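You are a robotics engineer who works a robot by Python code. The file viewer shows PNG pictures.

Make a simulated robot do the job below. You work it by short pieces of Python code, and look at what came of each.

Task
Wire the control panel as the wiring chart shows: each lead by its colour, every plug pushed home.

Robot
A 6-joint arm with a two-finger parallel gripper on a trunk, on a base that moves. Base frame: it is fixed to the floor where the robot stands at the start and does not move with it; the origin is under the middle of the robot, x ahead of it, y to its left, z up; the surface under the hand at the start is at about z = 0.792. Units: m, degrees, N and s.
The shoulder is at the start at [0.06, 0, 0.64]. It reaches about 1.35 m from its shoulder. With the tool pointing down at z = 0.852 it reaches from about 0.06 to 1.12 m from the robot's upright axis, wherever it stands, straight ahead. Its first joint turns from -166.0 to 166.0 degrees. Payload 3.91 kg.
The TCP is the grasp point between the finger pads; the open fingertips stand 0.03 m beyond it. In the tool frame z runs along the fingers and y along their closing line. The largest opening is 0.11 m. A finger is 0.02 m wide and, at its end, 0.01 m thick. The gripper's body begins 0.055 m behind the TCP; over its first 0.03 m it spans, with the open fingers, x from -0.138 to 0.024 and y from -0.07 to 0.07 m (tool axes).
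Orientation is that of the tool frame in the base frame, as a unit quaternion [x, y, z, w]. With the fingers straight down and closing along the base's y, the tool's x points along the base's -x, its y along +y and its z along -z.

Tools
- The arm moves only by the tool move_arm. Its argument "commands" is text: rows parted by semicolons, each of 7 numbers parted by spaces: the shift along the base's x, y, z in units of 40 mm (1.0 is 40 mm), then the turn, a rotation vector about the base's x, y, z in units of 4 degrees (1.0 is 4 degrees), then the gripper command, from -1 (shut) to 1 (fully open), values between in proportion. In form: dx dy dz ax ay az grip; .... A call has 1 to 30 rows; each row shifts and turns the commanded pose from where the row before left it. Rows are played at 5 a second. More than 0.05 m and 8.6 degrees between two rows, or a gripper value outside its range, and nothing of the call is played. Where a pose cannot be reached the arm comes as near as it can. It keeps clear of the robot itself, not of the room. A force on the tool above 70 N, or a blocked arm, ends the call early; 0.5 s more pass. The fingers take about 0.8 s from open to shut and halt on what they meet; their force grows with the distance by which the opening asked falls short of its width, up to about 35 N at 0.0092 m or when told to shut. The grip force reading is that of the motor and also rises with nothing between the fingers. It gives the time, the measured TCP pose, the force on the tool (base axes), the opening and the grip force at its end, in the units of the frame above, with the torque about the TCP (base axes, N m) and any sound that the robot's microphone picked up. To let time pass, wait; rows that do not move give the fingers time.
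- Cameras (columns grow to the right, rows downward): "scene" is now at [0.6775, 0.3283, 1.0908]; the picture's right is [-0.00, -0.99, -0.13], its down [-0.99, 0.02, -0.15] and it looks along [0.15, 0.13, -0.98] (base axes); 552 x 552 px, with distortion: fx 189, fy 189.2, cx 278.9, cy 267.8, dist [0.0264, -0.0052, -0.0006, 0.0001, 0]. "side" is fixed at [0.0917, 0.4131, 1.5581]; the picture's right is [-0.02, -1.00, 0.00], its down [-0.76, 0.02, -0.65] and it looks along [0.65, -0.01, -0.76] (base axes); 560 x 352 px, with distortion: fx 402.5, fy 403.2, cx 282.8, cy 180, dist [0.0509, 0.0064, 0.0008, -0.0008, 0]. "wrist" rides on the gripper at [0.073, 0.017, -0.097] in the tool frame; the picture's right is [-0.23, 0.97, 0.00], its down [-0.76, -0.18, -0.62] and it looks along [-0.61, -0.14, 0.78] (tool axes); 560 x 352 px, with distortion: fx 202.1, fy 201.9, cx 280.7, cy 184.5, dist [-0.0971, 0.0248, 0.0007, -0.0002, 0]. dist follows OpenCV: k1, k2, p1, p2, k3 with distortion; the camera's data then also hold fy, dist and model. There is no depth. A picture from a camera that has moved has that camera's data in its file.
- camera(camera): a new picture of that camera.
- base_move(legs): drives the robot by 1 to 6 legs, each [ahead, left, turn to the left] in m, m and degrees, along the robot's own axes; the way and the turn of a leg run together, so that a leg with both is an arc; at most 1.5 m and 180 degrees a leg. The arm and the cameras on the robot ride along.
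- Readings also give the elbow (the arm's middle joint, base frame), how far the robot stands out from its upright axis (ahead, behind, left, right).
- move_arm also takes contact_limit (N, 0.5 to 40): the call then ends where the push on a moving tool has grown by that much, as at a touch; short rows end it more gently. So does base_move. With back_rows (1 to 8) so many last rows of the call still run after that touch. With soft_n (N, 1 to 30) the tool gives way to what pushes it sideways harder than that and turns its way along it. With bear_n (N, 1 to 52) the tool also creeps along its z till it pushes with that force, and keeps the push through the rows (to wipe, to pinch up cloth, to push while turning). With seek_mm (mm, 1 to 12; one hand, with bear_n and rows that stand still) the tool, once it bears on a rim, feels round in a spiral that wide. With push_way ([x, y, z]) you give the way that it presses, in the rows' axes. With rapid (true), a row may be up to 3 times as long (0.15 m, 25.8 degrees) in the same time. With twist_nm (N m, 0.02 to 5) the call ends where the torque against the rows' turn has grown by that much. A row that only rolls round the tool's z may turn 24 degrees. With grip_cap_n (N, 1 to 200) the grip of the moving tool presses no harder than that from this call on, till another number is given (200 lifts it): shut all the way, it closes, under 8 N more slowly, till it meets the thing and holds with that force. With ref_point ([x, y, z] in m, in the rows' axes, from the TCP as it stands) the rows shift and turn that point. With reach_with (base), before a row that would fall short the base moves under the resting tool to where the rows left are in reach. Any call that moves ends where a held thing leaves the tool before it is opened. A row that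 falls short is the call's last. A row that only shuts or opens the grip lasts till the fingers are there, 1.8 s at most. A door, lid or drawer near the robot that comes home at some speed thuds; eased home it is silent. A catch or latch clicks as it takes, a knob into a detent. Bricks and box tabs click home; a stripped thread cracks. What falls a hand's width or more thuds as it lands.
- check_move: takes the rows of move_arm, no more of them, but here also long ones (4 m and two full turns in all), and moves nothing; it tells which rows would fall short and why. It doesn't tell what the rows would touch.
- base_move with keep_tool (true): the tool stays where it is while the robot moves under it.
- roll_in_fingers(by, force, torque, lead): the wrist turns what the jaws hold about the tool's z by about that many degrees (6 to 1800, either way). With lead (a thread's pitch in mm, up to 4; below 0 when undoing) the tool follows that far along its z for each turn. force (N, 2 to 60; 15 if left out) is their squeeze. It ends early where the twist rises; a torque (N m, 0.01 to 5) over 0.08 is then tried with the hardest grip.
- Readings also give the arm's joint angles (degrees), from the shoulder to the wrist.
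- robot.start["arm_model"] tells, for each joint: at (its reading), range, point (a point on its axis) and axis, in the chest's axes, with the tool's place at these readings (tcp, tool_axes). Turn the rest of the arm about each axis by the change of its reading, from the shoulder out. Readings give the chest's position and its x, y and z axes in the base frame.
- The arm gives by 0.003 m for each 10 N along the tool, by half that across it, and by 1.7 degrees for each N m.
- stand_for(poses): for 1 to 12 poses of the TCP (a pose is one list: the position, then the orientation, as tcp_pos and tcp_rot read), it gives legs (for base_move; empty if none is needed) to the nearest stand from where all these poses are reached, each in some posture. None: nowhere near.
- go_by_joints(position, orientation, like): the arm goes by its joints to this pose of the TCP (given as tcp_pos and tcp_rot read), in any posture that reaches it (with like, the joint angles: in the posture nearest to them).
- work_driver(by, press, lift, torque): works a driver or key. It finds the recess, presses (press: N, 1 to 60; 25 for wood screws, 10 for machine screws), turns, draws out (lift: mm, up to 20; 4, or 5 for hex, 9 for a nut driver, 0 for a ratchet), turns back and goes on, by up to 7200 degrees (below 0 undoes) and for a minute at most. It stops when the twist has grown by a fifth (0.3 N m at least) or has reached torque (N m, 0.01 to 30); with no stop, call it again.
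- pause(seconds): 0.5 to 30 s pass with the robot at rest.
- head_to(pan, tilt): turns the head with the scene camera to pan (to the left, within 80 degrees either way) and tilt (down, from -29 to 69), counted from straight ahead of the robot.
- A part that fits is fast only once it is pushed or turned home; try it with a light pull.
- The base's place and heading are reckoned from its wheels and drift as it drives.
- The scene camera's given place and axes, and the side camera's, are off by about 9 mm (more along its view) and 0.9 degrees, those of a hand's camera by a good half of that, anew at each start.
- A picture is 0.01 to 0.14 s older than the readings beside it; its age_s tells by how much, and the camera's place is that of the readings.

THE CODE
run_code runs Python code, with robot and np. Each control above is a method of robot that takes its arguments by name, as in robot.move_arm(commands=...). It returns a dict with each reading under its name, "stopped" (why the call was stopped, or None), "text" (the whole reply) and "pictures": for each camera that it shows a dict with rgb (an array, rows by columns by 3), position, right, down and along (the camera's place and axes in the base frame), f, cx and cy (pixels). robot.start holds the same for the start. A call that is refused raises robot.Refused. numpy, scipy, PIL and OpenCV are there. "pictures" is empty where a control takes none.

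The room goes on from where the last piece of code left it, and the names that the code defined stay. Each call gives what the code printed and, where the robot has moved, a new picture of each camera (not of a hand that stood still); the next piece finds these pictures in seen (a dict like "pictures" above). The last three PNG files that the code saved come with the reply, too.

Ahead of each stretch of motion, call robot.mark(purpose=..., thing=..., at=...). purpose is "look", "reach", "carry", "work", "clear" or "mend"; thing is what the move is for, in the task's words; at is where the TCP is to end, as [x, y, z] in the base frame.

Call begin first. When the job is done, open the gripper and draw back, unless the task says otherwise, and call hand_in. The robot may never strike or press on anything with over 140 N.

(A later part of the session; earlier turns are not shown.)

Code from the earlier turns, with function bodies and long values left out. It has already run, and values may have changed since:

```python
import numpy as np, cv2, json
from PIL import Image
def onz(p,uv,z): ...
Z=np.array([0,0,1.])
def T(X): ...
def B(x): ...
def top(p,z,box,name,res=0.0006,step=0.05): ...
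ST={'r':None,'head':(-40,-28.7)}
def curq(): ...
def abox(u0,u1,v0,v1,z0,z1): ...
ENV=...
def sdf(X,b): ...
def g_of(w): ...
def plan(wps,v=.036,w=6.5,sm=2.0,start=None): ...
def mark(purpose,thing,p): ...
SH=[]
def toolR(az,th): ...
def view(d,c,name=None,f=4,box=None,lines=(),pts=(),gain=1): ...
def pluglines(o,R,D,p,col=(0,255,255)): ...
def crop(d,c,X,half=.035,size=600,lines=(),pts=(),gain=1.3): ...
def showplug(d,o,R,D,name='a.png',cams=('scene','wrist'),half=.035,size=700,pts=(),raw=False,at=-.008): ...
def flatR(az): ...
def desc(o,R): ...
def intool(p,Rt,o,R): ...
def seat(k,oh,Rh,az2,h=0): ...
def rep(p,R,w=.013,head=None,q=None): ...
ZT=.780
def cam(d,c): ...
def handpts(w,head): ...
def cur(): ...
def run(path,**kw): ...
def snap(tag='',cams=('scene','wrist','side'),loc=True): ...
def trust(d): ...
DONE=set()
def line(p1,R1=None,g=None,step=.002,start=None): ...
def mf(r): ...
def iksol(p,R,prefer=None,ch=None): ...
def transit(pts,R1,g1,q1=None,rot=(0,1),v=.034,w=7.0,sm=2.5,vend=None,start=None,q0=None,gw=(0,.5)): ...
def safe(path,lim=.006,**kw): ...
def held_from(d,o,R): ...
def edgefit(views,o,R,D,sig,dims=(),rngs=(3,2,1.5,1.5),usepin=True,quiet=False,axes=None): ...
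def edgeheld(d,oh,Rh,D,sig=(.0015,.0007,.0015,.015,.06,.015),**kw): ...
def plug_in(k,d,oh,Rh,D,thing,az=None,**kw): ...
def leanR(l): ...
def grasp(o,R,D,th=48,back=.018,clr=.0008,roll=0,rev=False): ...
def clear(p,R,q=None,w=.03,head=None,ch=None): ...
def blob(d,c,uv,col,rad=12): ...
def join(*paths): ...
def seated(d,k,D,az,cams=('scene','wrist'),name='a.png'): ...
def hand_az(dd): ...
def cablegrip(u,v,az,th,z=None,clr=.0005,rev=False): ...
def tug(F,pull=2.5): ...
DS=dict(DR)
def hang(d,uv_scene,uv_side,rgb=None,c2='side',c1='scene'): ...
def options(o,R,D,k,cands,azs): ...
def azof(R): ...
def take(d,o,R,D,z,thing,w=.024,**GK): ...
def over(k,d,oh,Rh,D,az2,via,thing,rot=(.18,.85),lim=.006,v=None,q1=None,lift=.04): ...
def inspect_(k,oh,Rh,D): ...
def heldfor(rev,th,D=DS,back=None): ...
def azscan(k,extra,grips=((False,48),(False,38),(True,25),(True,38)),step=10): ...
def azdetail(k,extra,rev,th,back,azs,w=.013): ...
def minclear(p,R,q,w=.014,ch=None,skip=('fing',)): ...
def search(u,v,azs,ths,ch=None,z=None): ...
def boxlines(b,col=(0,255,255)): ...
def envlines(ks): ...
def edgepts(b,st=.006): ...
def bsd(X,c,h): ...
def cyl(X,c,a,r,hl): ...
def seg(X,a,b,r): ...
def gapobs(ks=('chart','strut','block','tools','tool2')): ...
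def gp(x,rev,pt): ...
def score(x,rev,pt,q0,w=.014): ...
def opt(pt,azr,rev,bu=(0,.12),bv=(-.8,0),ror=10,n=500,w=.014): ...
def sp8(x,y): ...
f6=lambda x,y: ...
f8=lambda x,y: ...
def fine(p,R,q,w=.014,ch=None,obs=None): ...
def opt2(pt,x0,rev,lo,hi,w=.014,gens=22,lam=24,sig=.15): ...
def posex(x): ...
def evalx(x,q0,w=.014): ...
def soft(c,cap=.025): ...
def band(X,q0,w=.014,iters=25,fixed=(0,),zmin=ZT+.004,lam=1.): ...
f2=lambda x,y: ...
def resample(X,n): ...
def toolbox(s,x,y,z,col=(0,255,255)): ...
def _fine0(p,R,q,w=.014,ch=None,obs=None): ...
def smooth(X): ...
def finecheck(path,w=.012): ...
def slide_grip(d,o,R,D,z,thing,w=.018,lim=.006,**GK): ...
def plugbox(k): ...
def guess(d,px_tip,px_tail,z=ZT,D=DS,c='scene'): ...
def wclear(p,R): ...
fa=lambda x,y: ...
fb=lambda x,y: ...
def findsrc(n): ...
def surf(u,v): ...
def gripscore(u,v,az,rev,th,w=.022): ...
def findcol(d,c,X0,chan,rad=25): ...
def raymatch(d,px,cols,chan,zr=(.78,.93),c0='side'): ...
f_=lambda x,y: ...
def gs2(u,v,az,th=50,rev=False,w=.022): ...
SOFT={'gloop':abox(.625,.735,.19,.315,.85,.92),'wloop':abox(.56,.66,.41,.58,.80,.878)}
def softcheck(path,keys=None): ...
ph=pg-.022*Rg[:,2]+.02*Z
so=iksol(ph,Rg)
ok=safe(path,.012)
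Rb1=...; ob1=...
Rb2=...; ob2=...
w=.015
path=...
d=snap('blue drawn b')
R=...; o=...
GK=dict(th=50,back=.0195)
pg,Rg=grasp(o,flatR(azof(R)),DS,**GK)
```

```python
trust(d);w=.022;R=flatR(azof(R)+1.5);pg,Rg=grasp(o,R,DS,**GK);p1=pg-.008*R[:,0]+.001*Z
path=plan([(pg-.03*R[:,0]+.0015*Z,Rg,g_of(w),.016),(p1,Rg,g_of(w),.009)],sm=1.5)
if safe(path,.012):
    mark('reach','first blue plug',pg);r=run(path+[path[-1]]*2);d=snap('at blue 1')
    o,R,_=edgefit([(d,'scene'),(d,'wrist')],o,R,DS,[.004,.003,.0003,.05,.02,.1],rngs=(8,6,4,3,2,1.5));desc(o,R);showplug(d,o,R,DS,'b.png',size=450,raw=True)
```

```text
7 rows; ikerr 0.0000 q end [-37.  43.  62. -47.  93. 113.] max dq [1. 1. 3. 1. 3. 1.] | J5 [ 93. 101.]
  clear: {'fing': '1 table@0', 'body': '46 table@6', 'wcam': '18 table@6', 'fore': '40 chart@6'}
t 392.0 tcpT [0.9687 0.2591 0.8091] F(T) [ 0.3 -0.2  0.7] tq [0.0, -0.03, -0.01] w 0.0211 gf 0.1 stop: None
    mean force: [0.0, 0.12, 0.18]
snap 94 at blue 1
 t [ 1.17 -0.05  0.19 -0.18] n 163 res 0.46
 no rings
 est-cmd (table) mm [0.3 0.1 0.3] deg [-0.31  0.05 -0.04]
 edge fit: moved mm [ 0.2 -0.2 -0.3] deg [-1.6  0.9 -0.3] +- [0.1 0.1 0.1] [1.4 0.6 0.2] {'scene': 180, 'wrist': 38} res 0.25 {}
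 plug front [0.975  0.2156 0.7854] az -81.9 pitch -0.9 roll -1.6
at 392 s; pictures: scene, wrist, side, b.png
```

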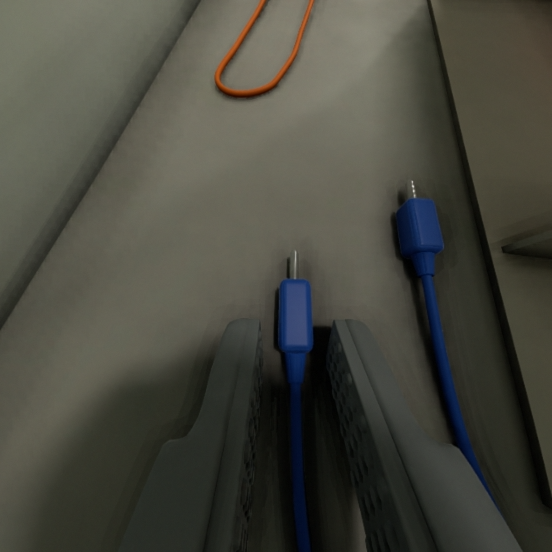

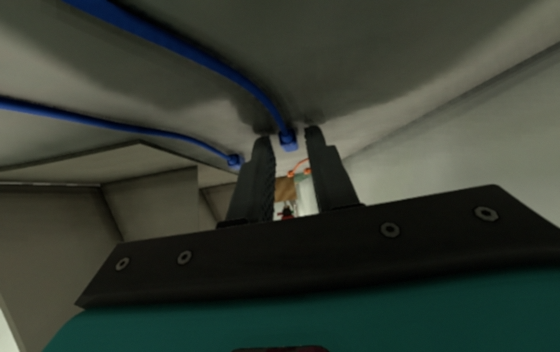

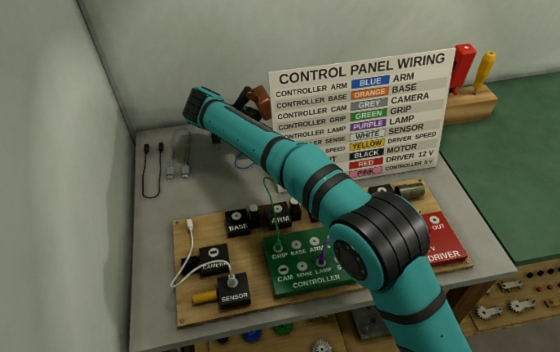

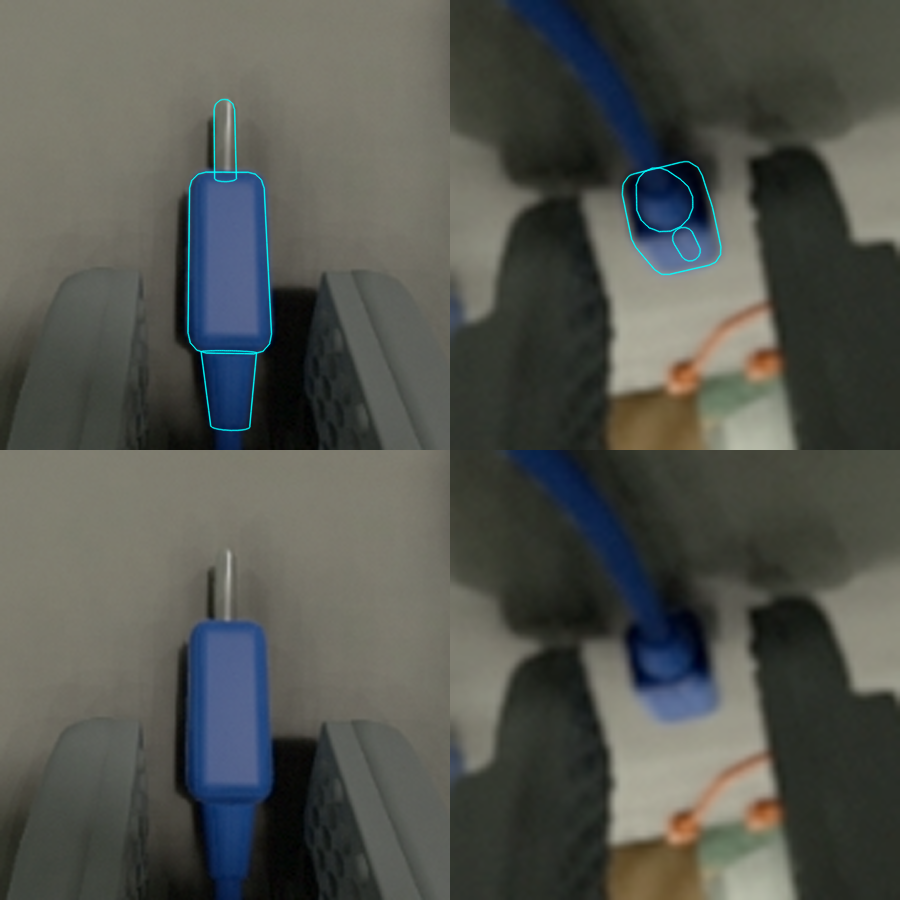

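```python
def finish_grip(d,o,R,D,z,thing,lim=.006,**GK):
    o=o.copy();o[2]=z+D['H']/2;R=flatR(azof(R));trust(d);pg,Rg=grasp(o,R,D,**GK);g=ST['g']
    path=line(pg,Rg,step=.005)
    if not safe(path,lim):return None
    mark('reach',thing,pg);r=run(path+[(pg,Rg,g),(pg,Rg,-1),(pg,Rg,-1)])
    d=snap(thing+' closed');oh,Rh=held_from(d,o,R);o2,R2=edgeheld(d,oh,Rh,D,sig=(.003,.0005,.0004,.01,.015,.01),rngs=(6,4,3,2,1.5));showplug(d,d['p']+d['R']@o2,d['R']@R2,D,size=450,raw=True);return d,oh,Rh,o2,R2
x=finish_grip(d,o,R,DS,ZT,'first blue plug',**GK)
if x:d,oh,Rh,o2,R2=x
```

```text
2 rows; ikerr 0.0000 q end [-37.  43.  62. -47.  93. 113.] max dq [0. 0. 0. 0. 0. 0.] | J5 [93. 93.]
  clear: {'fing': '1 table@1', 'body': '45 table@1', 'wcam': '17 table@1', 'fore': '33 chart@1'}
t 393.5 tcpT [0.9698 0.2519 0.809 ] F(T) [-0.4 -0.3  0.9] tq [-0.03, 0.01, 0.02] w 0.0108 gf 34.9 stop: None
    mean force: [-0.05, -0.02, 0.15]
snap 95 first blue plug closed
 t [ 0.95 -0.04  0.13  0.03] n 183 res 0.16
 no rings
 est-cmd (table) mm [-0.4  0.5  0.9] deg [ 0.13 -0.15  0.15]
 held [-6.   0.  42.8] lean 49.9
 edge fit: moved mm [-0.5  0.1  0.4] deg [-0.1  0.6  0.7] +- [0.1 0.1 0.1] [0.5 0.6 0.2] {'scene': 175, 'wrist': 16} res 0.18 {}
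 in hand [-6.1  0.1 42.1] lean 50.5 side 0.7 roll 0.1 tip [-15.    0.3  52.9]
at 394 s; pictures: scene, wrist, side, a.png
```

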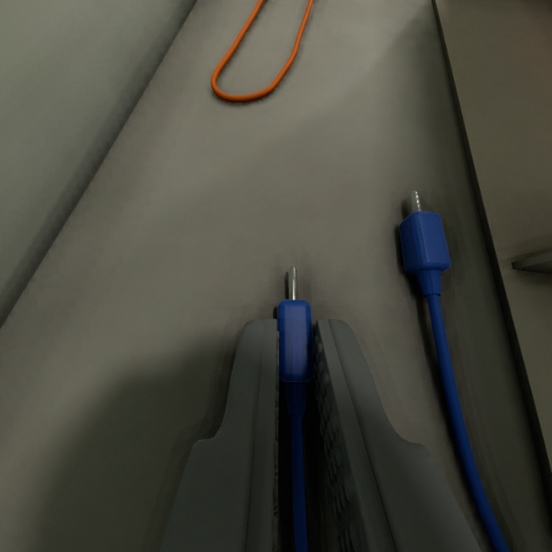

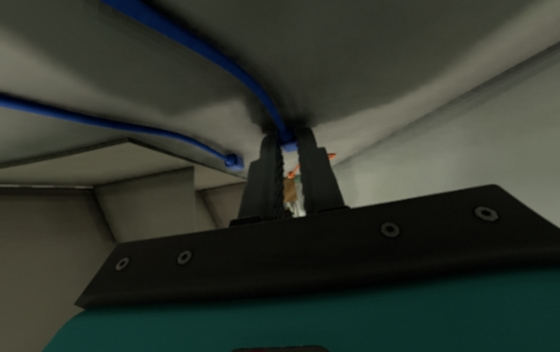

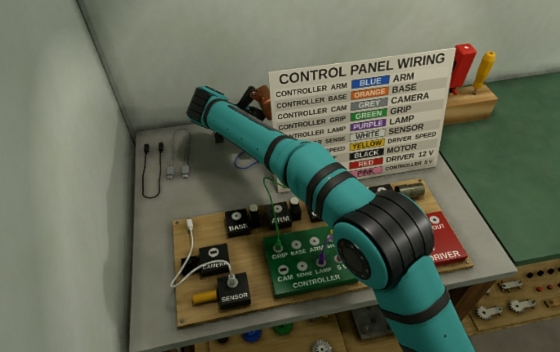

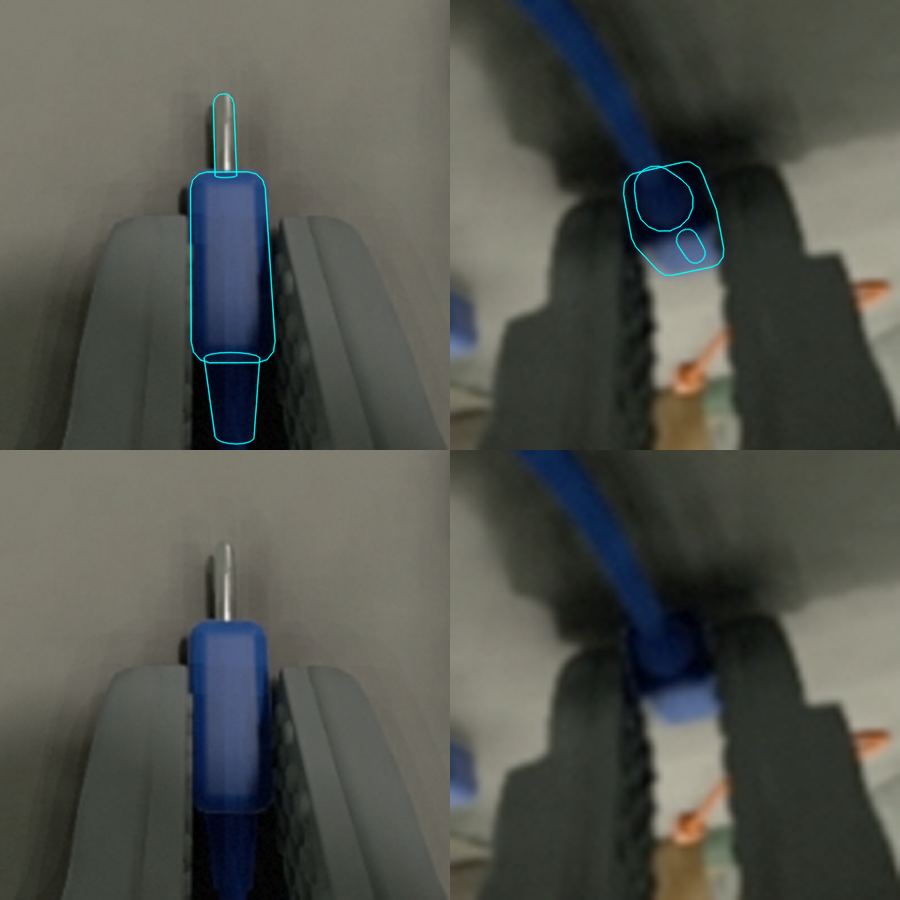

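```python
ENV['PARM']=plugbox('ARM')
for u in (.92,.94):
    for v in (.23,.26,.29,.32,.35):
        print((u,v),' '.join('%d:%.0f'%(az,max(gs2(u,v,az),-.009)*1000) for az in range(-100,1,15)))
del ENV['PARM']
```

```text
(0.92, 0.23) -100:17 -85:17 -70:17 -55:2 -40:-2 -25:-9 -10:-9
(0.92, 0.26) -100:17 -85:17 -70:17 -55:17 -40:4 -25:-2 -10:-9
(0.92, 0.29) -100:17 -85:17 -70:17 -55:17 -40:17 -25:5 -10:-0
(0.92, 0.32) -100:17 -85:17 -70:17 -55:17 -40:17 -25:17 -10:7
(0.92, 0.35) -100:-9 -85:17 -70:17 -55:17 -40:17 -25:17 -10:7
(0.94, 0.23) -100:17 -85:17 -70:17 -55:15 -40:-2 -25:-9 -10:-9
(0.94, 0.26) -100:17 -85:17 -70:17 -55:17 -40:12 -25:-2 -10:-9
(0.94, 0.29) -100:17 -85:17 -70:17 -55:17 -40:17 -25:11 -10:-0
(0.94, 0.32) -100:17 -85:17 -70:17 -55:17 -40:17 -25:17 -10:9
(0.94, 0.35) -100:-9 -85:17 -70:17 -55:17 -40:17 -25:17 -10:17
at 394 s; pictures: none, as the robot has not moved
```

```python
oh=np.array([-.0061,.0001,.0422]);Rh=leanR(50.2);trust(d);p0,R0=cur()
wps=[(p0+B([-.002,.015,.04]),R0,-1,.016),(B([.965,.35,.95]),toolR(-55,50),-1,.03),(B([.94,.45,1.01]),toolR(-25,50),-1,.024),(B([.905,.52,1.05]),toolR(0,47),-1,.014)]
path=plan(wps,sm=3)
if safe(path,.012):
    mark('carry','blue lead',path[-1][0]);r=run(path+[path[-1]]*2);d=snap('blue trailed')
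    view(d,'side','a.png',f=5,box=(130,60,330,240),gain=1.3)
```

```text
22 rows; ikerr 0.0000 q end [-49.  29.  60. -33.  55.  48.] max dq [1. 1. 1. 2. 3. 4.] | J5 [55. 95.]
  clear: {'fing': '4 table@0', 'body': '43 wallL@21', 'wrist': '44 wallL@21', 'wcam': '21 table@0', 'fore': '35 chart@0'}
t 398.4 tcpT [0.9045 0.5197 1.0484] F(T) [-0.1  0.  -0.7] tq [0.02, 0.02, 0.0] w 0.0108 gf 35.1 stop: None
    mean force: [0.34, 0.07, -0.25]
snap 96 blue trailed
 t [0.08 1.6  1.26 0.04] n 198 res 0.40
 no rings
 est-cmd (table) mm [-0.5 -1.  -1.6] deg [-0.21  0.24 -0.04]
at 398 s; pictures: scene, wrist, side, a.png
```

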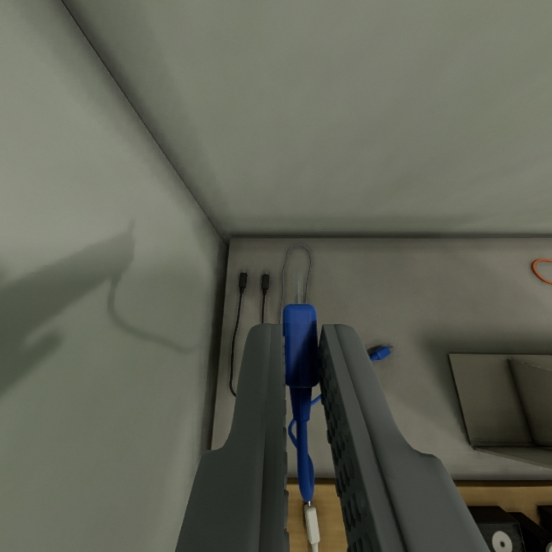

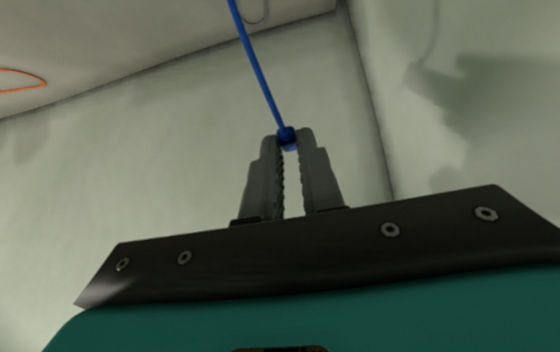

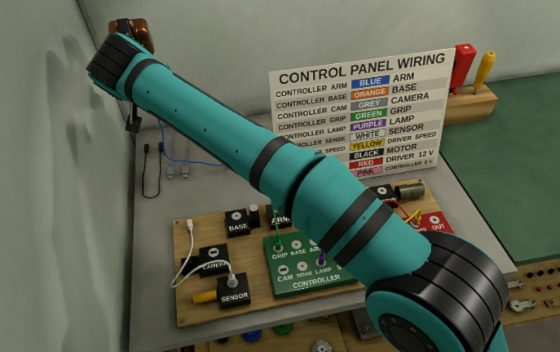

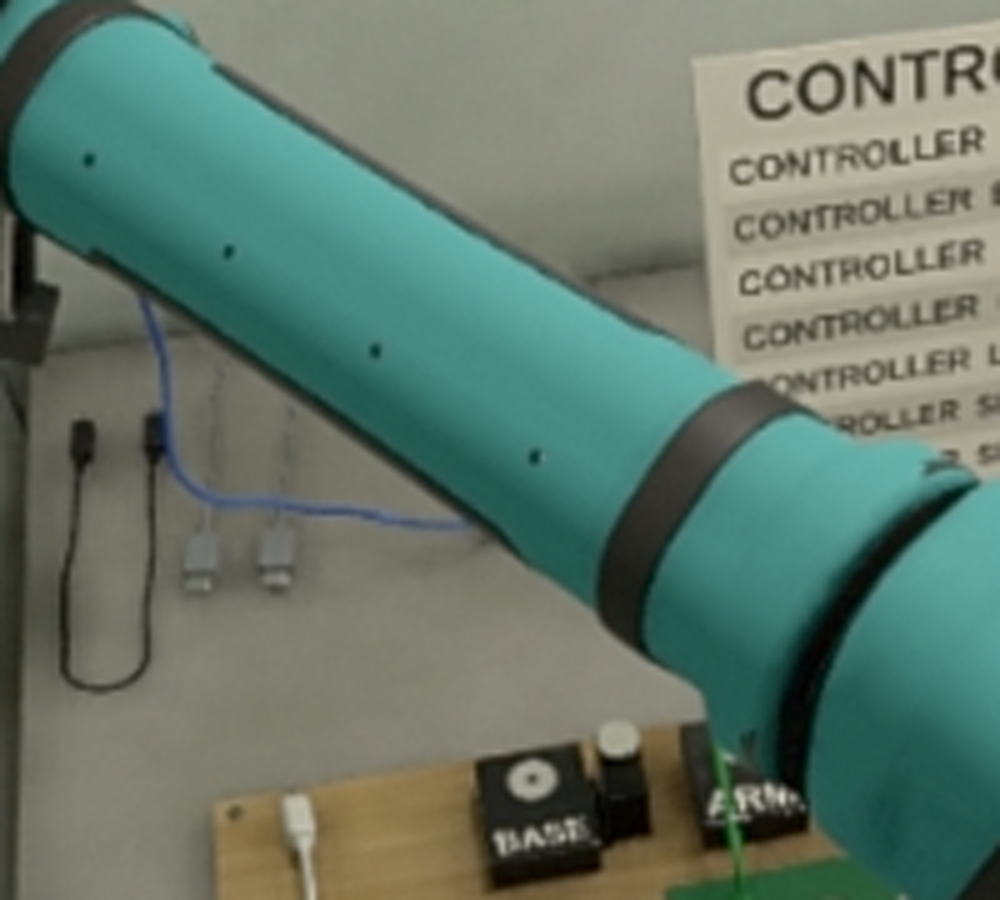

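```python
d=snap('blue trailed b')
view(d,'scene','a.png',f=10,box=(330,310,420,400),gain=1.5)
ENV['PARM']=plugbox('ARM')
for u in (.88,.90):
    for v in (.35,.37,.39):
        print((u,v),' '.join('%d:%.0f'%(az,max(gs2(u,v,az),-.009)*1000) for az in range(-85,1,15)))
del ENV['PARM']
for px in ((391,349),(372,357)):print(T(np.ravel(onz(cam(d,'scene'),px,ZT+.005))))
```

```text
snap 97 blue trailed b
 t [0.09 1.6  1.26 0.04] n 198 res 0.39
 no rings
 est-cmd (table) mm [-0.5 -1.  -1.6] deg [-0.21  0.24 -0.08]
(0.88, 0.35) -85:17 -70:17 -55:17 -40:10 -25:5 -10:-9
(0.88, 0.37) -85:2 -70:13 -55:17 -40:10 -25:5 -10:-3
(0.88, 0.39) -85:-9 -70:-7 -55:16 -40:10 -25:5 -10:5
(0.9, 0.35) -85:17 -70:17 -55:17 -40:17 -25:6 -10:-9
(0.9, 0.37) -85:2 -70:13 -55:17 -40:17 -25:6 -10:-1
(0.9, 0.39) -85:-9 -70:-7 -55:16 -40:17 -25:6 -10:5
[0.8983 0.3558 0.785 ]
[0.887  0.3858 0.785 ]
at 399 s; pictures: a.png
```

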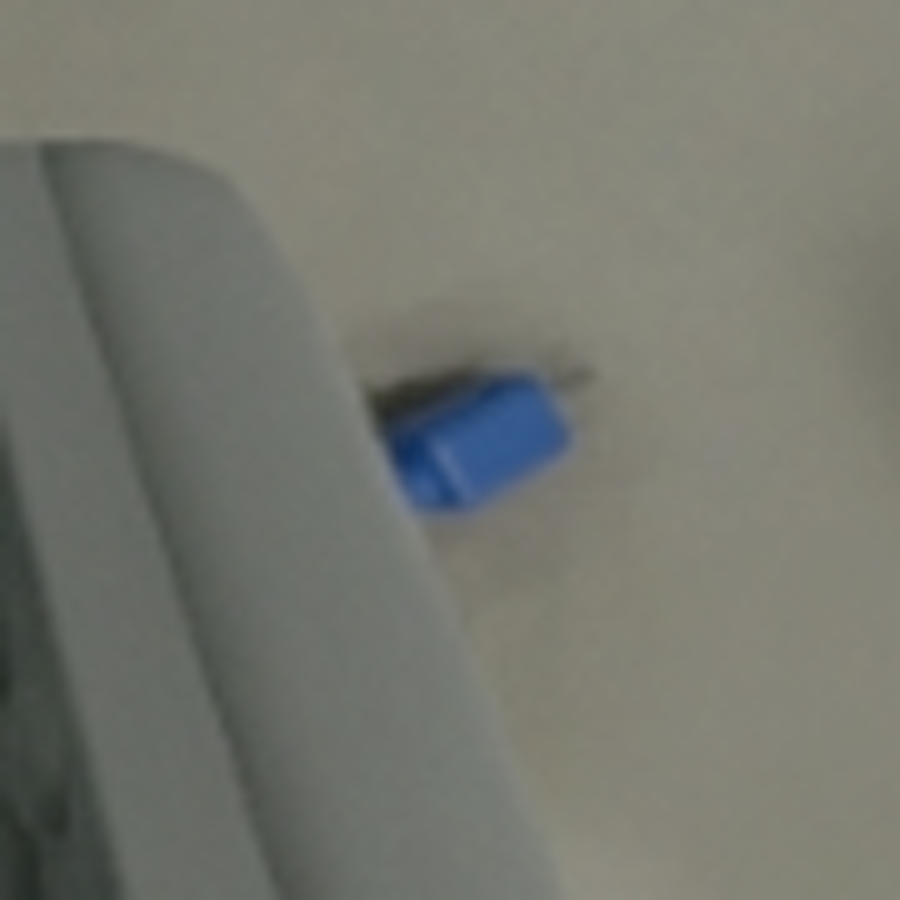

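```python
trust(d);p0,R0=cur();A2=88
ps,Rs=seat('ARM',oh,Rh,A2);pe=ps+.028*Z;print(T(pe))
via=[B([.87,.50,1.0]),B([.80,.46,.955]),B([.735,.41,.925]),pe+B([0,.055,.018]),pe+B([0,.018,.014]),pe]
path=transit(via,Rs,-1,rot=(.05,.72),v=[.02,.024,.026,.024,.016,.01],w=7.5)
softcheck(path)
if safe(path,.01):
    mark('carry','first blue plug',pe);r=run(path+[path[-1]]);d,o2,R2=inspect_('ARM',oh,Rh,DS)
```

```text
[0.7116 0.3074 0.878 ]
  soft: {'gloop': '-23 fing@26', 'wloop': '15 head@21'}
27 rows; ikerr 0.0000 q end [-46.  22.  87. -31.  96. -50.] max dq [1. 1. 1. 0. 3. 6.] | J5 [ 55. 100.]
  clear: {'fing': '27 sv3@21', 'body': '44 wallL@4', 'wrist': '30 wallL@9', 'head': '30 wallL@8', 'neck': '39 wallL@10', 'fore': '44 wallL@9'}
t 404.8 tcpT [0.7121 0.3077 0.8799] F(T) [ 0.8  0.6 -0.9] tq [0.01, -0.01, -0.01] w 0.0108 gf 34.9 stop: None
snap 98 above ARM
 t [-1.72  0.31  0.43  0.02] n 198 res 0.30
 rings 3 + 4 bad 0 shift [-0.   0.4 -0.6 -0.4 -1.1 -0.1] res 0.7
 est-cmd (table) mm [-0.4  0.3  1.6] deg [ 0.03 -0.22 -0.43]
 edge fit: moved mm [ 0.1 -0.3 -0.2] deg [-0.  -3.8 -0. ] +- [0.1 0.1 0.2] [0.6 0.8 0.2] {'scene': 168, 'wrist': 13} res 0.13 {}
 in hand [-6.  -0.2 42.4] lean 46.4 side -0.0 roll 0.0 tip [-15.7  -0.2  52.5]
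tip-socket [ 0.019   1.0355 15.5   ] prior tip [-15.1   0.1  53. ]
at 405 s; pictures: scene, wrist, side, a.png
```

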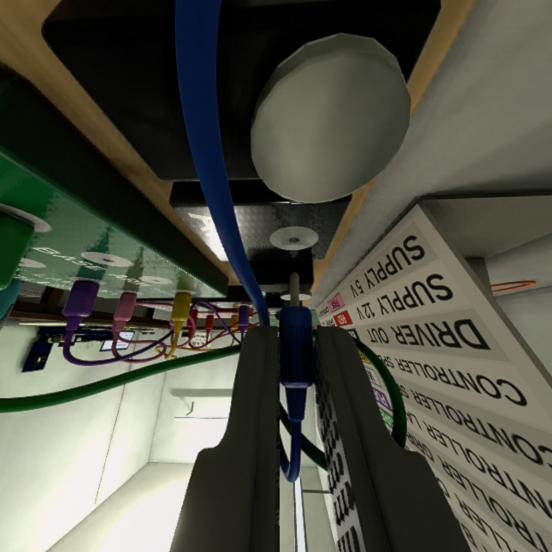

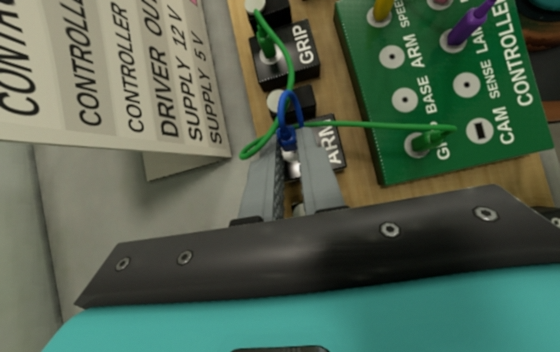

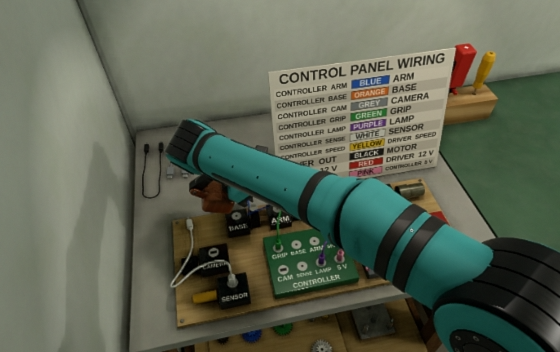

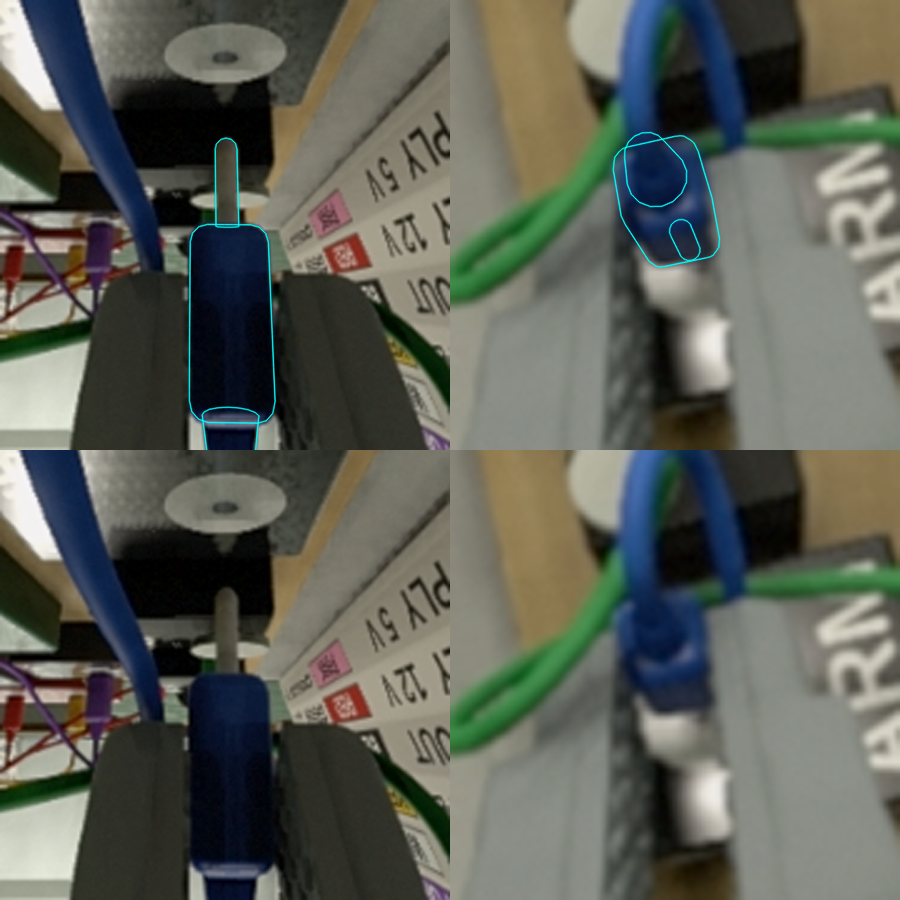

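```python
ims=[]
for l in (47,50,53):
    R_=leanR(l);o_=np.array([-.0154,-.0001,.0528])-R_[:,0]*DS['Lp'];X=d['p']+d['R']@o_
    ims.append(np.vstack([crop(d,c,d['p']+d['R']@np.array([0,0,.03]),.022,450,pluglines(X,d['R']@R_,DS,cam(d,c)),gain=1.7) for c in ('scene','wrist')]))
Image.fromarray(np.hstack(ims)).save('a.png')
```

```text
at 405 s; pictures: a.png
```

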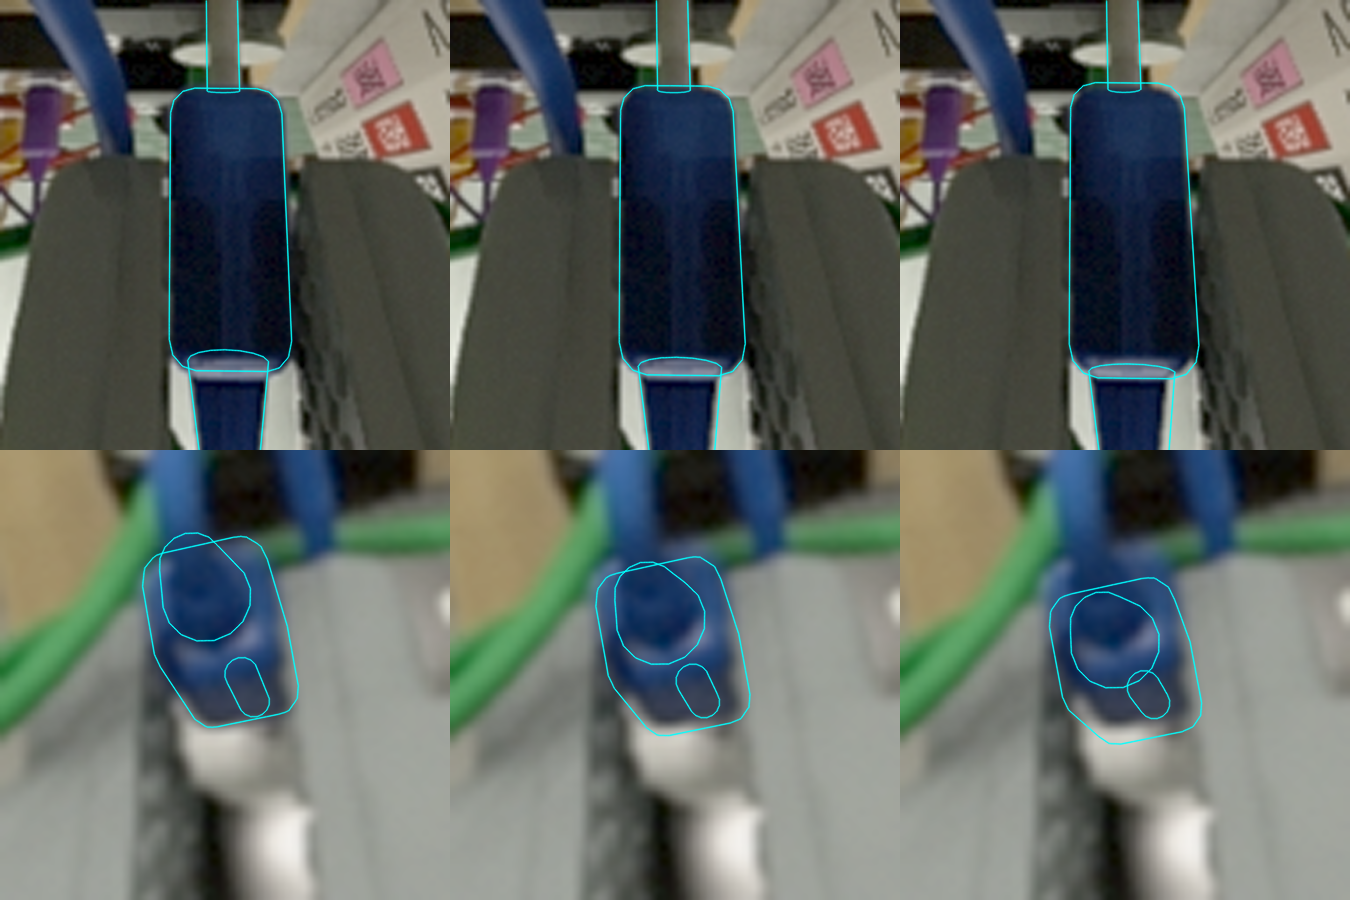

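```python
Rh=leanR(49);oh=np.array([-.0154,-.0001,.0527])-Rh[:,0]*DS['Lp'];rep(*seat('ARM',oh,Rh,A2),.02)
r=plug_in('ARM', d, oh, Rh, DS, 'blue plug in ARM',az=A2,w=.02,back=.035,up=.025)
print(DONE);d=SH[-1]
if r:seated(d,'ARM',DS,A2)
```

```text
q [-46.  23.  89. -32.  94. -48.] err 0.0000 {'fing': '6 armb', 'body': '40 sv3', 'head': '13 baseb'}
shift [  0.2   0.4 -30. ]
t 406.7 tcpT [0.7121 0.3092 0.8603] F(T) [-0.3 -0.   2.6] tq [-0.05, -0.01, 0.0] w 0.0108 gf 34.8 stop: None
    mean force: [-0.53, 0.32, 1.62]
   F [-0.5  0.4  1.6] front h 10.6 []
t 408.8 tcpT [0.7122 0.3088 0.8504] F(T) [ 0.8  2.3 14.4] tq [-0.22, -0.07, 0.01] w 0.0108 gf 35.8 stop: None
    mean force: [0.0, 2.62, 12.97]
    heard: snap
   F [ 0.5  2.6 13. ] front h 0.8 ['heard: snap']
t 409.9 tcpT [0.7123 0.3087 0.8505] F(T) [1.8 1.7 2.2] tq [-0.08, -0.04, 0.04] w 0.0108 gf 34.9 stop: None
    mean force: [0.29, 1.22, 2.76]
   pull [0.5 1.1 2.8] rose 0.1 []
t 410.8 tcpT [0.7123 0.3084 0.8507] F(T) [ 1.8  2.2 -4.9] tq [0.14, -0.03, 0.0] w 0.0108 gf 35.1 stop: None
    mean force: [0.04, 1.19, -3.89]
   pull [ 0.3  1.2 -3.9] rose 0.2 []
t 411.5 tcpT [0.7115 0.3077 0.8485] F(T) [0.2 0.3 0.3] tq [0.04, 0.02, 0.01] w 0.0197 gf 0.0 stop: None
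t 412.9 tcpT [0.7114 0.3297 0.9012] F(T) [-0.  -0.1  0.7] tq [0.01, 0.0, -0.01] w 0.0197 gf 0.0 stop: None
snap 99 left ARM
 t [-0.59  0.15  0.72 -0.62] n 198 res 0.22
 rings 2 + 4 bad 0 shift [-0.1  0.2 -1.3 -0.1 -0.4 -0.1] res 1.3
 est-cmd (table) mm [-0.4 -1.3 -0.8] deg [ 0.02 -0.03  0.16]
{'GRIP', 'cLAMP', 'd12V', 'cGRIP', 'c5V', 'cSPEED', 'ARM', 'SENSOR', 's12V', 'dSPEED', 's5V', 'LAMP'}
 edge fit: moved mm [-0.8  0.3 -0.2] deg [ 5.1 -1.   0.4] +- [0.2 0.1 0.2] [1.9 1.1 0.4] {'scene': 84, 'wrist': 30} res 0.22 {}
ARM front face over the socket, mm [-0.3 -0.2  0.8]
at 413 s; pictures: scene, wrist, side, a.png
```

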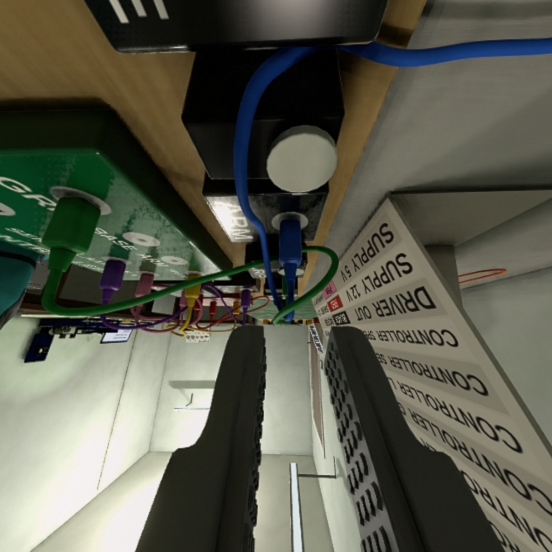

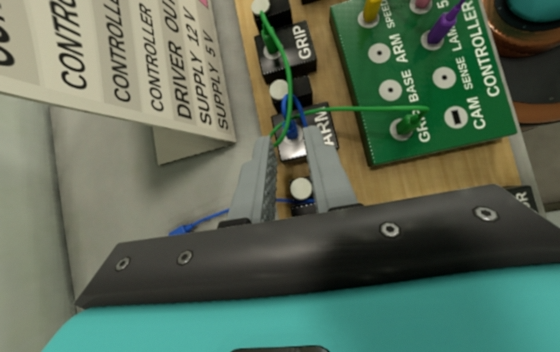

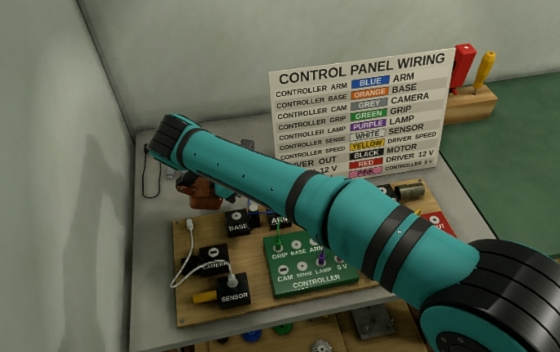

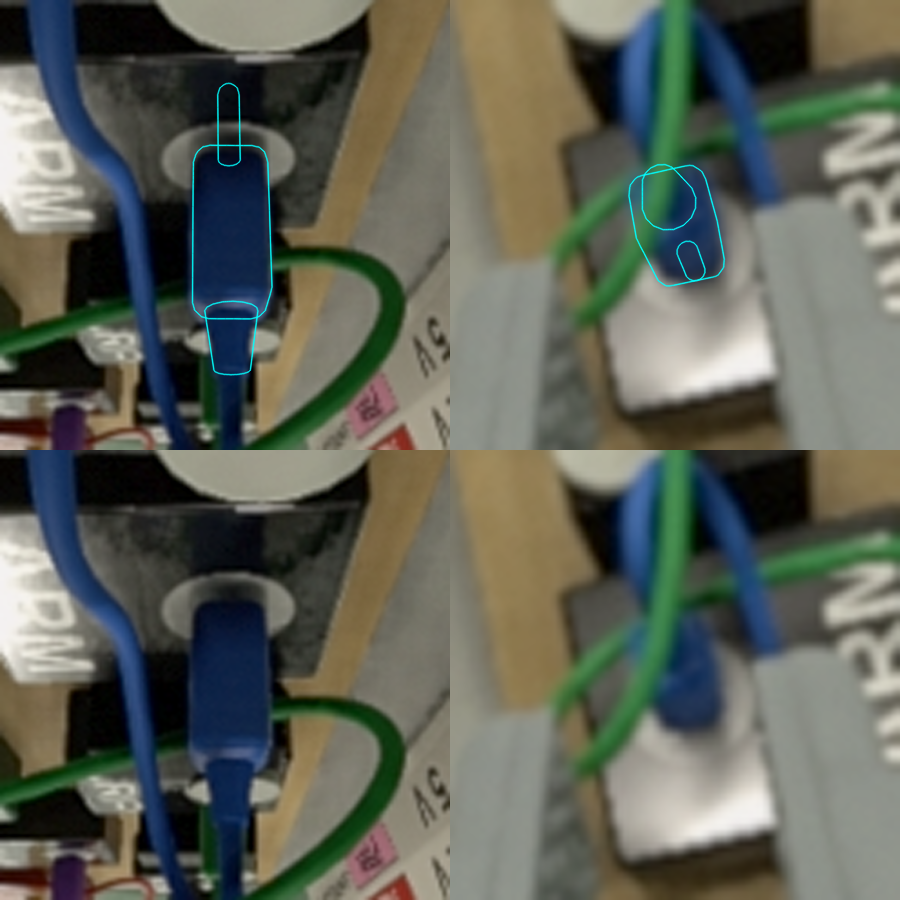

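```python
d=snap('blue 2')
view(d,'wrist','a.png',f=9,box=(150,180,260,260),gain=1.3)
top(cam(d,'wrist'),ZT+.005,(.74,.94,.28,.48),'b.png',res=.0003,step=.02)
```

```text
snap 100 blue 2
 t [-0.4   0.13  0.78 -0.71] n 198 res 0.20
 rings 2 + 4 bad 0 shift [-0.2  0.1 -1.5 -0.1 -0.3 -0.1] res 1.6
 est-cmd (table) mm [-0.5 -1.4 -0.9] deg [ 0.02 -0.02  0.16]
at 413 s; pictures: a.png, b.png
```

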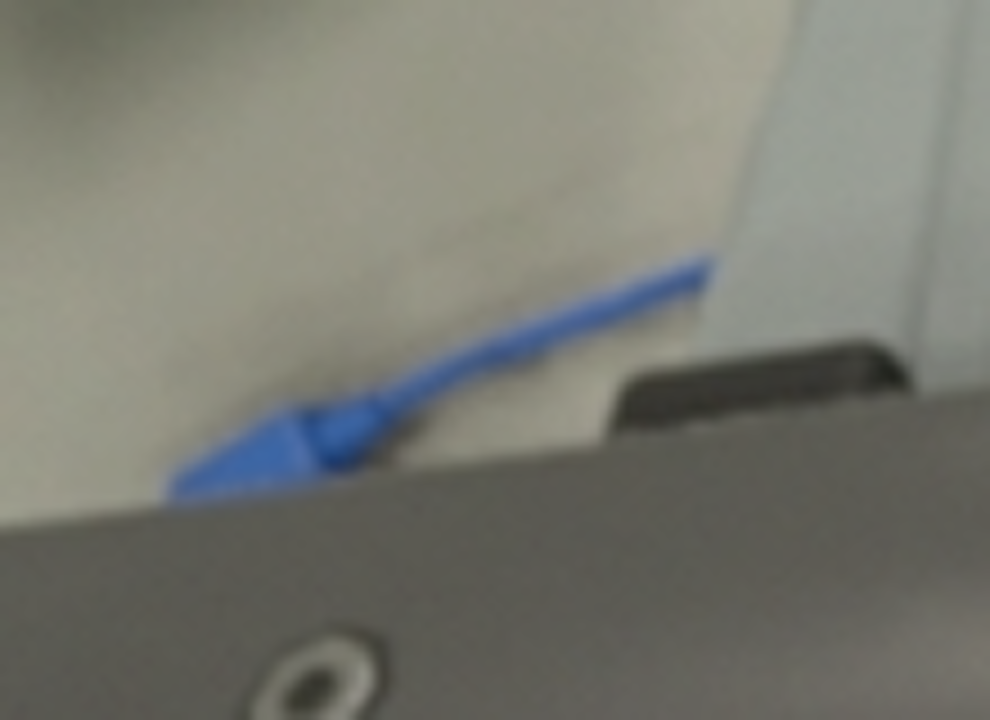

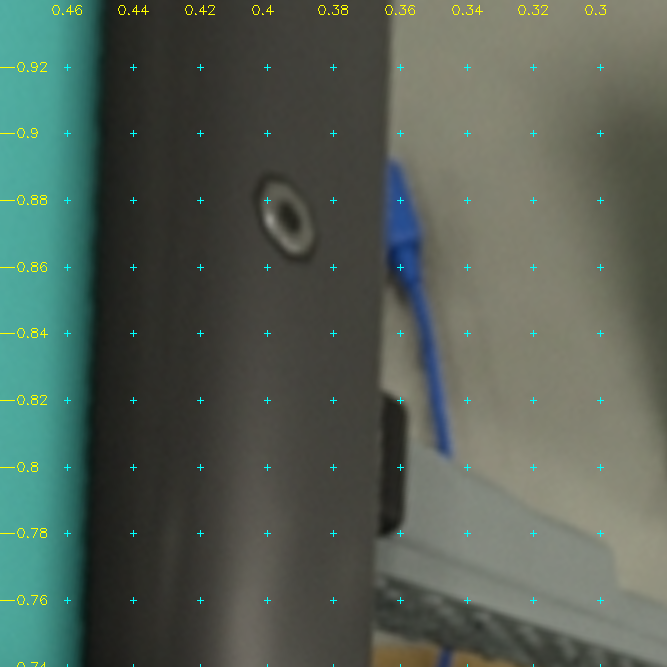

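```python
o=B([.888,.367,ZT+.0057]);R=flatR(17)
for daz in (-8,0,8):
  for rev,ths in ((False,(30,36,40,44,48)),(True,(20,26,32,38))):
    out=[]
    for th in ths:
        for roll in (0,):
            pg,Rg=grasp(o,flatR(17+daz),DS,th=th,back=.022 if rev else .019,rev=rev,roll=roll);so=iksol(pg,Rg)
            if not so:out.append('%d:noik'%th);continue
            c=clear(pg,Rg,so[0],.02);c.pop('fing');m=min(c,key=lambda k:c[k][0]);out.append('%d:%.0f %s/%s'%(th,c[m][0]*1000,m,c[m][1]))
    print(daz,'rev' if rev else 'nor',out)
azscan('cARM',[],grips=((False,40),(False,44),(False,46),(True,26),(True,30)),step=5)
```

```text
-8 nor ['30:15 wcam/sv3', '36:-0 wcam/sv3', '40:-8 wcam/sv3', '44:-9 wcam/sv3', '48:-12 wcam/baseb']
-8 rev ['20:24 head/sv3', '26:8 head/sv3', '32:0 head/sv3', '38:-4 head/sv3']
0 nor ['30:12 body/chart', '36:-2 wcam/sv3', '40:-13 wcam/sv3', '44:-18 wcam/sv3', '48:-21 wcam/sv3']
0 rev ['20:14 body/chart', '26:6 head/sv3', '32:-3 head/sv3', '38:-7 head/sv3']
8 nor ['30:-2 body/chart', '36:3 body/chart', '40:-2 body/chart', '44:-2 wcam/sv3', '48:-10 wcam/armb']
8 rev ['20:noik', '26:noik', '32:noik', '38:noik']
  cARM +  nor 40 
  cARM +  nor 44 
  cARM +  nor 46 -180:4 80:5 85:6 90:7 95:6 100:5 105:5 110:5 115:5 120:5 125:5 130:5
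  cARM +  rev 26 30:4
  cARM +  rev 30 30:9 35:7 130:5 135:6
at 413 s; pictures: none, as the robot has not moved
```

```python
SOFT['gloop']=abox(.60,.75,.19,.31,.84,.895)
GK=dict(th=30,back=.019)
o=B([.888,.367,ZT+.0057]);R=flatR(13)
pg,Rg=grasp(o,R,DS,**GK);ph=pg+.035*Z
trust(SH[99]);p0,R0=cur()
path=transit([B([.73,.36,.94]),B([.81,.385,.93]),ph+.025*Z,ph],Rg,g_of(.022),rot=(.08,.8),v=[.024,.028,.026,.014],w=8)
softcheck(path)
if safe(path,.012):
    mark('reach','second blue plug',ph);r=run(path+[path[-1]]);d=snap('above blue 2')
    o,R,_=edgefit([(d,'scene'),(d,'wrist')],o,flatR(17),DS,[.004,.004,.0006,.15,.03,.1],rngs=(8,6,4,3,2,1.5));desc(o,R);showplug(d,o,R,DS,size=450,raw=True)
```

```text
soft: {'gloop': '-6 fing@0', 'wloop': '16 head@0'}
21 rows; ikerr 0.0000 q end [-38.  21.  90. -10.  40.  19.] max dq [1. 1. 2. 2. 6. 5.] | J5 [ 40. 100.]
  clear: {'fing': '33 PARM@0', 'body': '19 chart@20', 'flange': '41 chart@20', 'wcam': '46 sv3@20'}
t 417.3 tcpT [0.8637 0.3621 0.8479] F(T) [ 0.  -0.3  0.3] tq [0.0, 0.0, -0.01] w 0.022 gf 0.1 stop: None
snap 101 above blue 2
 t [ 1.26  1.35  1.97 -0.93] n 178 res 0.20
 no rings
 est-cmd (table) mm [0.3 0.4 1.2] deg [-0.19 -0.02  0.29]
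 edge fit: moved mm [-1.7  0.   0.7] deg [14.6  1.5  0.2] +- [0.1 0.1 0.2] [1.5 1.1 0.3] {'scene': 133, 'wrist': 65} res 0.13 {}
 plug front [0.8863 0.3665 0.7864] az 17.4 pitch -1.5 roll 14.6
at 417 s; pictures: scene, wrist, side, a.png
```

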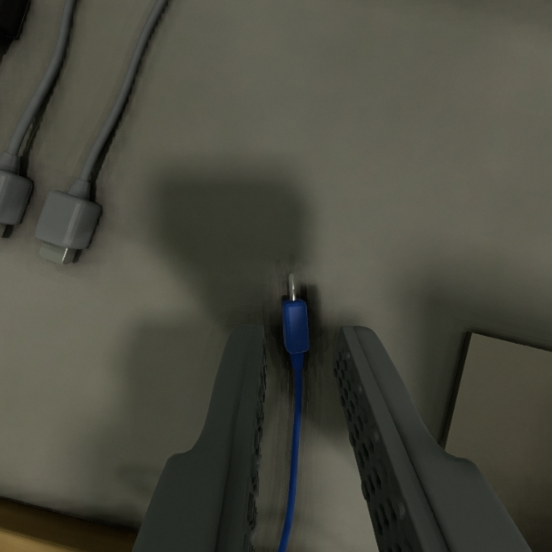

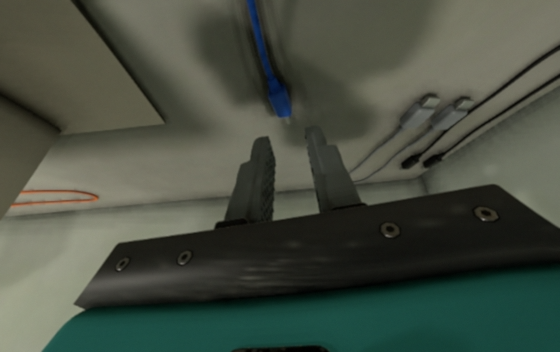

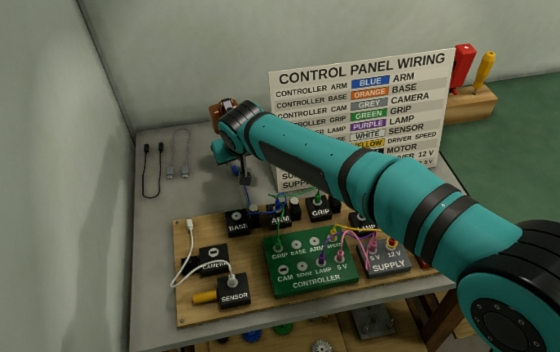

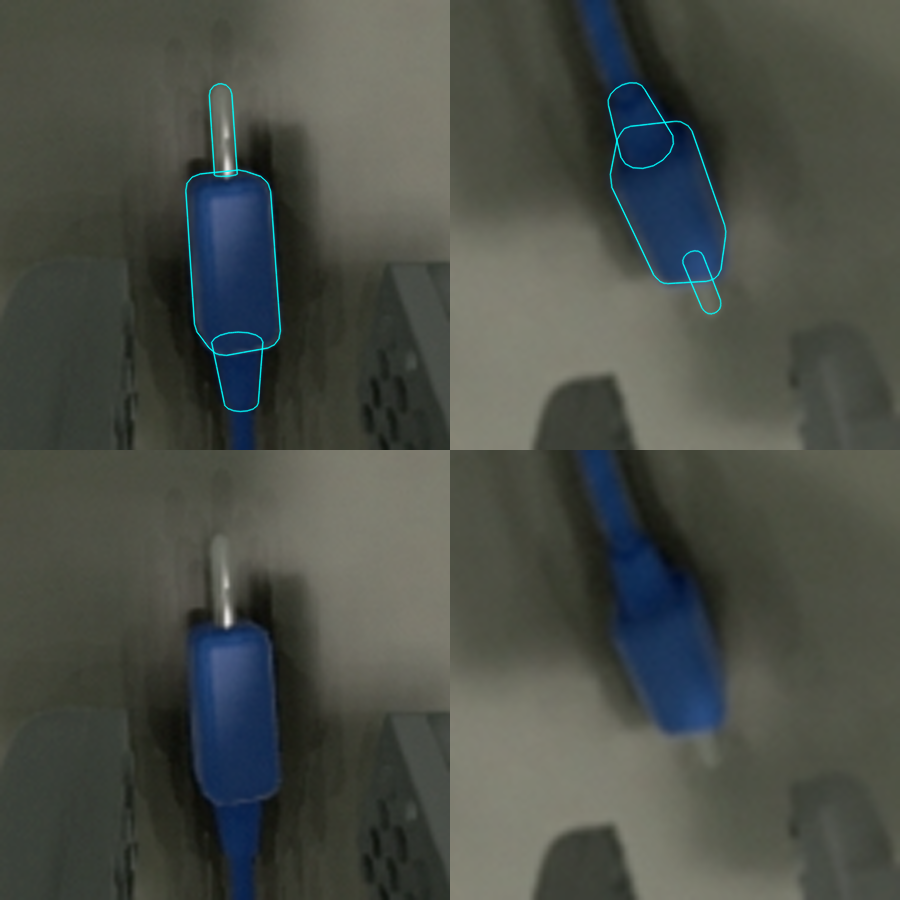

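```python
trust(d);R=flatR(15);o[2]=ZT+.0057;pg,Rg=grasp(o,R,DS,**GK);w=.022
path=plan([(pg+.012*Z,Rg,g_of(w),.02),(pg,Rg,g_of(w),.008)],sm=1.5)
if safe(path,.008):
    mark('reach','second blue plug',pg);r=run(path+[(pg,Rg,g_of(w)),(pg,Rg,-1),(pg,Rg,-1)])
    if .009<r['grip_width']<.0145:
        on=B([.935,.368,ZT+.0057]);Rn=flatR(-4);pn,Rtn=grasp(on,Rn,DS,th=30,back=.019,clr=.0015)
        path=plan([(pg+.03*Z+B([-.005,.005,0]),Rg,-1,.016),(B([.865,.385,.915]),toolR(8,30),-1,.026),(B([.895,.378,.895]),toolR(0,30),-1,.02),(pn+.025*Z,Rtn,-1,.022),(pn,Rtn,-1,.01)],sm=2)
        if safe(path,.008):
            mark('mend','second blue plug',pn);r=run(path+[path[-1]]*2);print(mf(r));d=snap('blue 2 relaid')
            oh,Rh=intool(pg,Rg,o,R);o2,R2=edgeheld(d,oh,Rh,DS,sig=(.003,.0005,.001,.15,.05,.03),rngs=(6,4,3,2,1.5));showplug(d,d['p']+d['R']@o2,d['R']@R2,DS,size=450,raw=True)
```

```text
5 rows; ikerr 0.0000 q end [-37.  22.  92.  -9.  37.  17.] max dq [0. 0. 1. 1. 2. 1.] | J5 [37. 40.]
  clear: {'fing': '1 table@4', 'body': '14 chart@4', 'flange': '34 chart@4', 'wrist': '41 chart@4', 'wcam': '13 sv3@4'}
t 419.3 tcpT [0.8628 0.3609 0.8106] F(T) [-0.5 -0.5 -0.9] tq [-0.01, 0.0, 0.01] w 0.0108 gf 34.9 stop: None
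    mean force: [0.19, -0.01, 0.01]
14 rows; ikerr 0.0000 q end [-39.  27.  84. -22.  45.  44.] max dq [1. 1. 3. 2. 3. 5.] | J5 [37. 50.]
  clear: {'fing': '2 table@13', 'body': '15 chart@0', 'flange': '36 chart@0', 'wrist': '43 chart@0', 'wcam': '16 sv3@0'}
t 422.6 tcpT [0.9108 0.3692 0.812 ] F(T) [-0.1  0.6 -1. ] tq [0.03, 0.02, 0.02] w 0.0108 gf 35.7 stop: None
    mean force: [-0.57, 0.25, 0.23]
[-0.51    0.3568  0.23  ]
snap 102 blue 2 relaid
 t [0.28 1.45 1.34 0.03] n 173 res 0.24
 no rings
 est-cmd (table) mm [ 0.8 -0.8 -0.6] deg [ 0.14 -0.22 -0.09]
 edge fit: moved mm [ 1.  -0.1  1. ] deg [5.7 2.4 0.2] +- [0.1 0.1 0.2] [1.7 0.9 0.2] {'scene': 124, 'wrist': 16} res 0.14 {}
 in hand [-10.3  -0.1  34.9] lean 32.4 side 0.3 roll -5.7 tip [-22.1   0.   42.3]
at 423 s; pictures: scene, wrist, side, a.png
```

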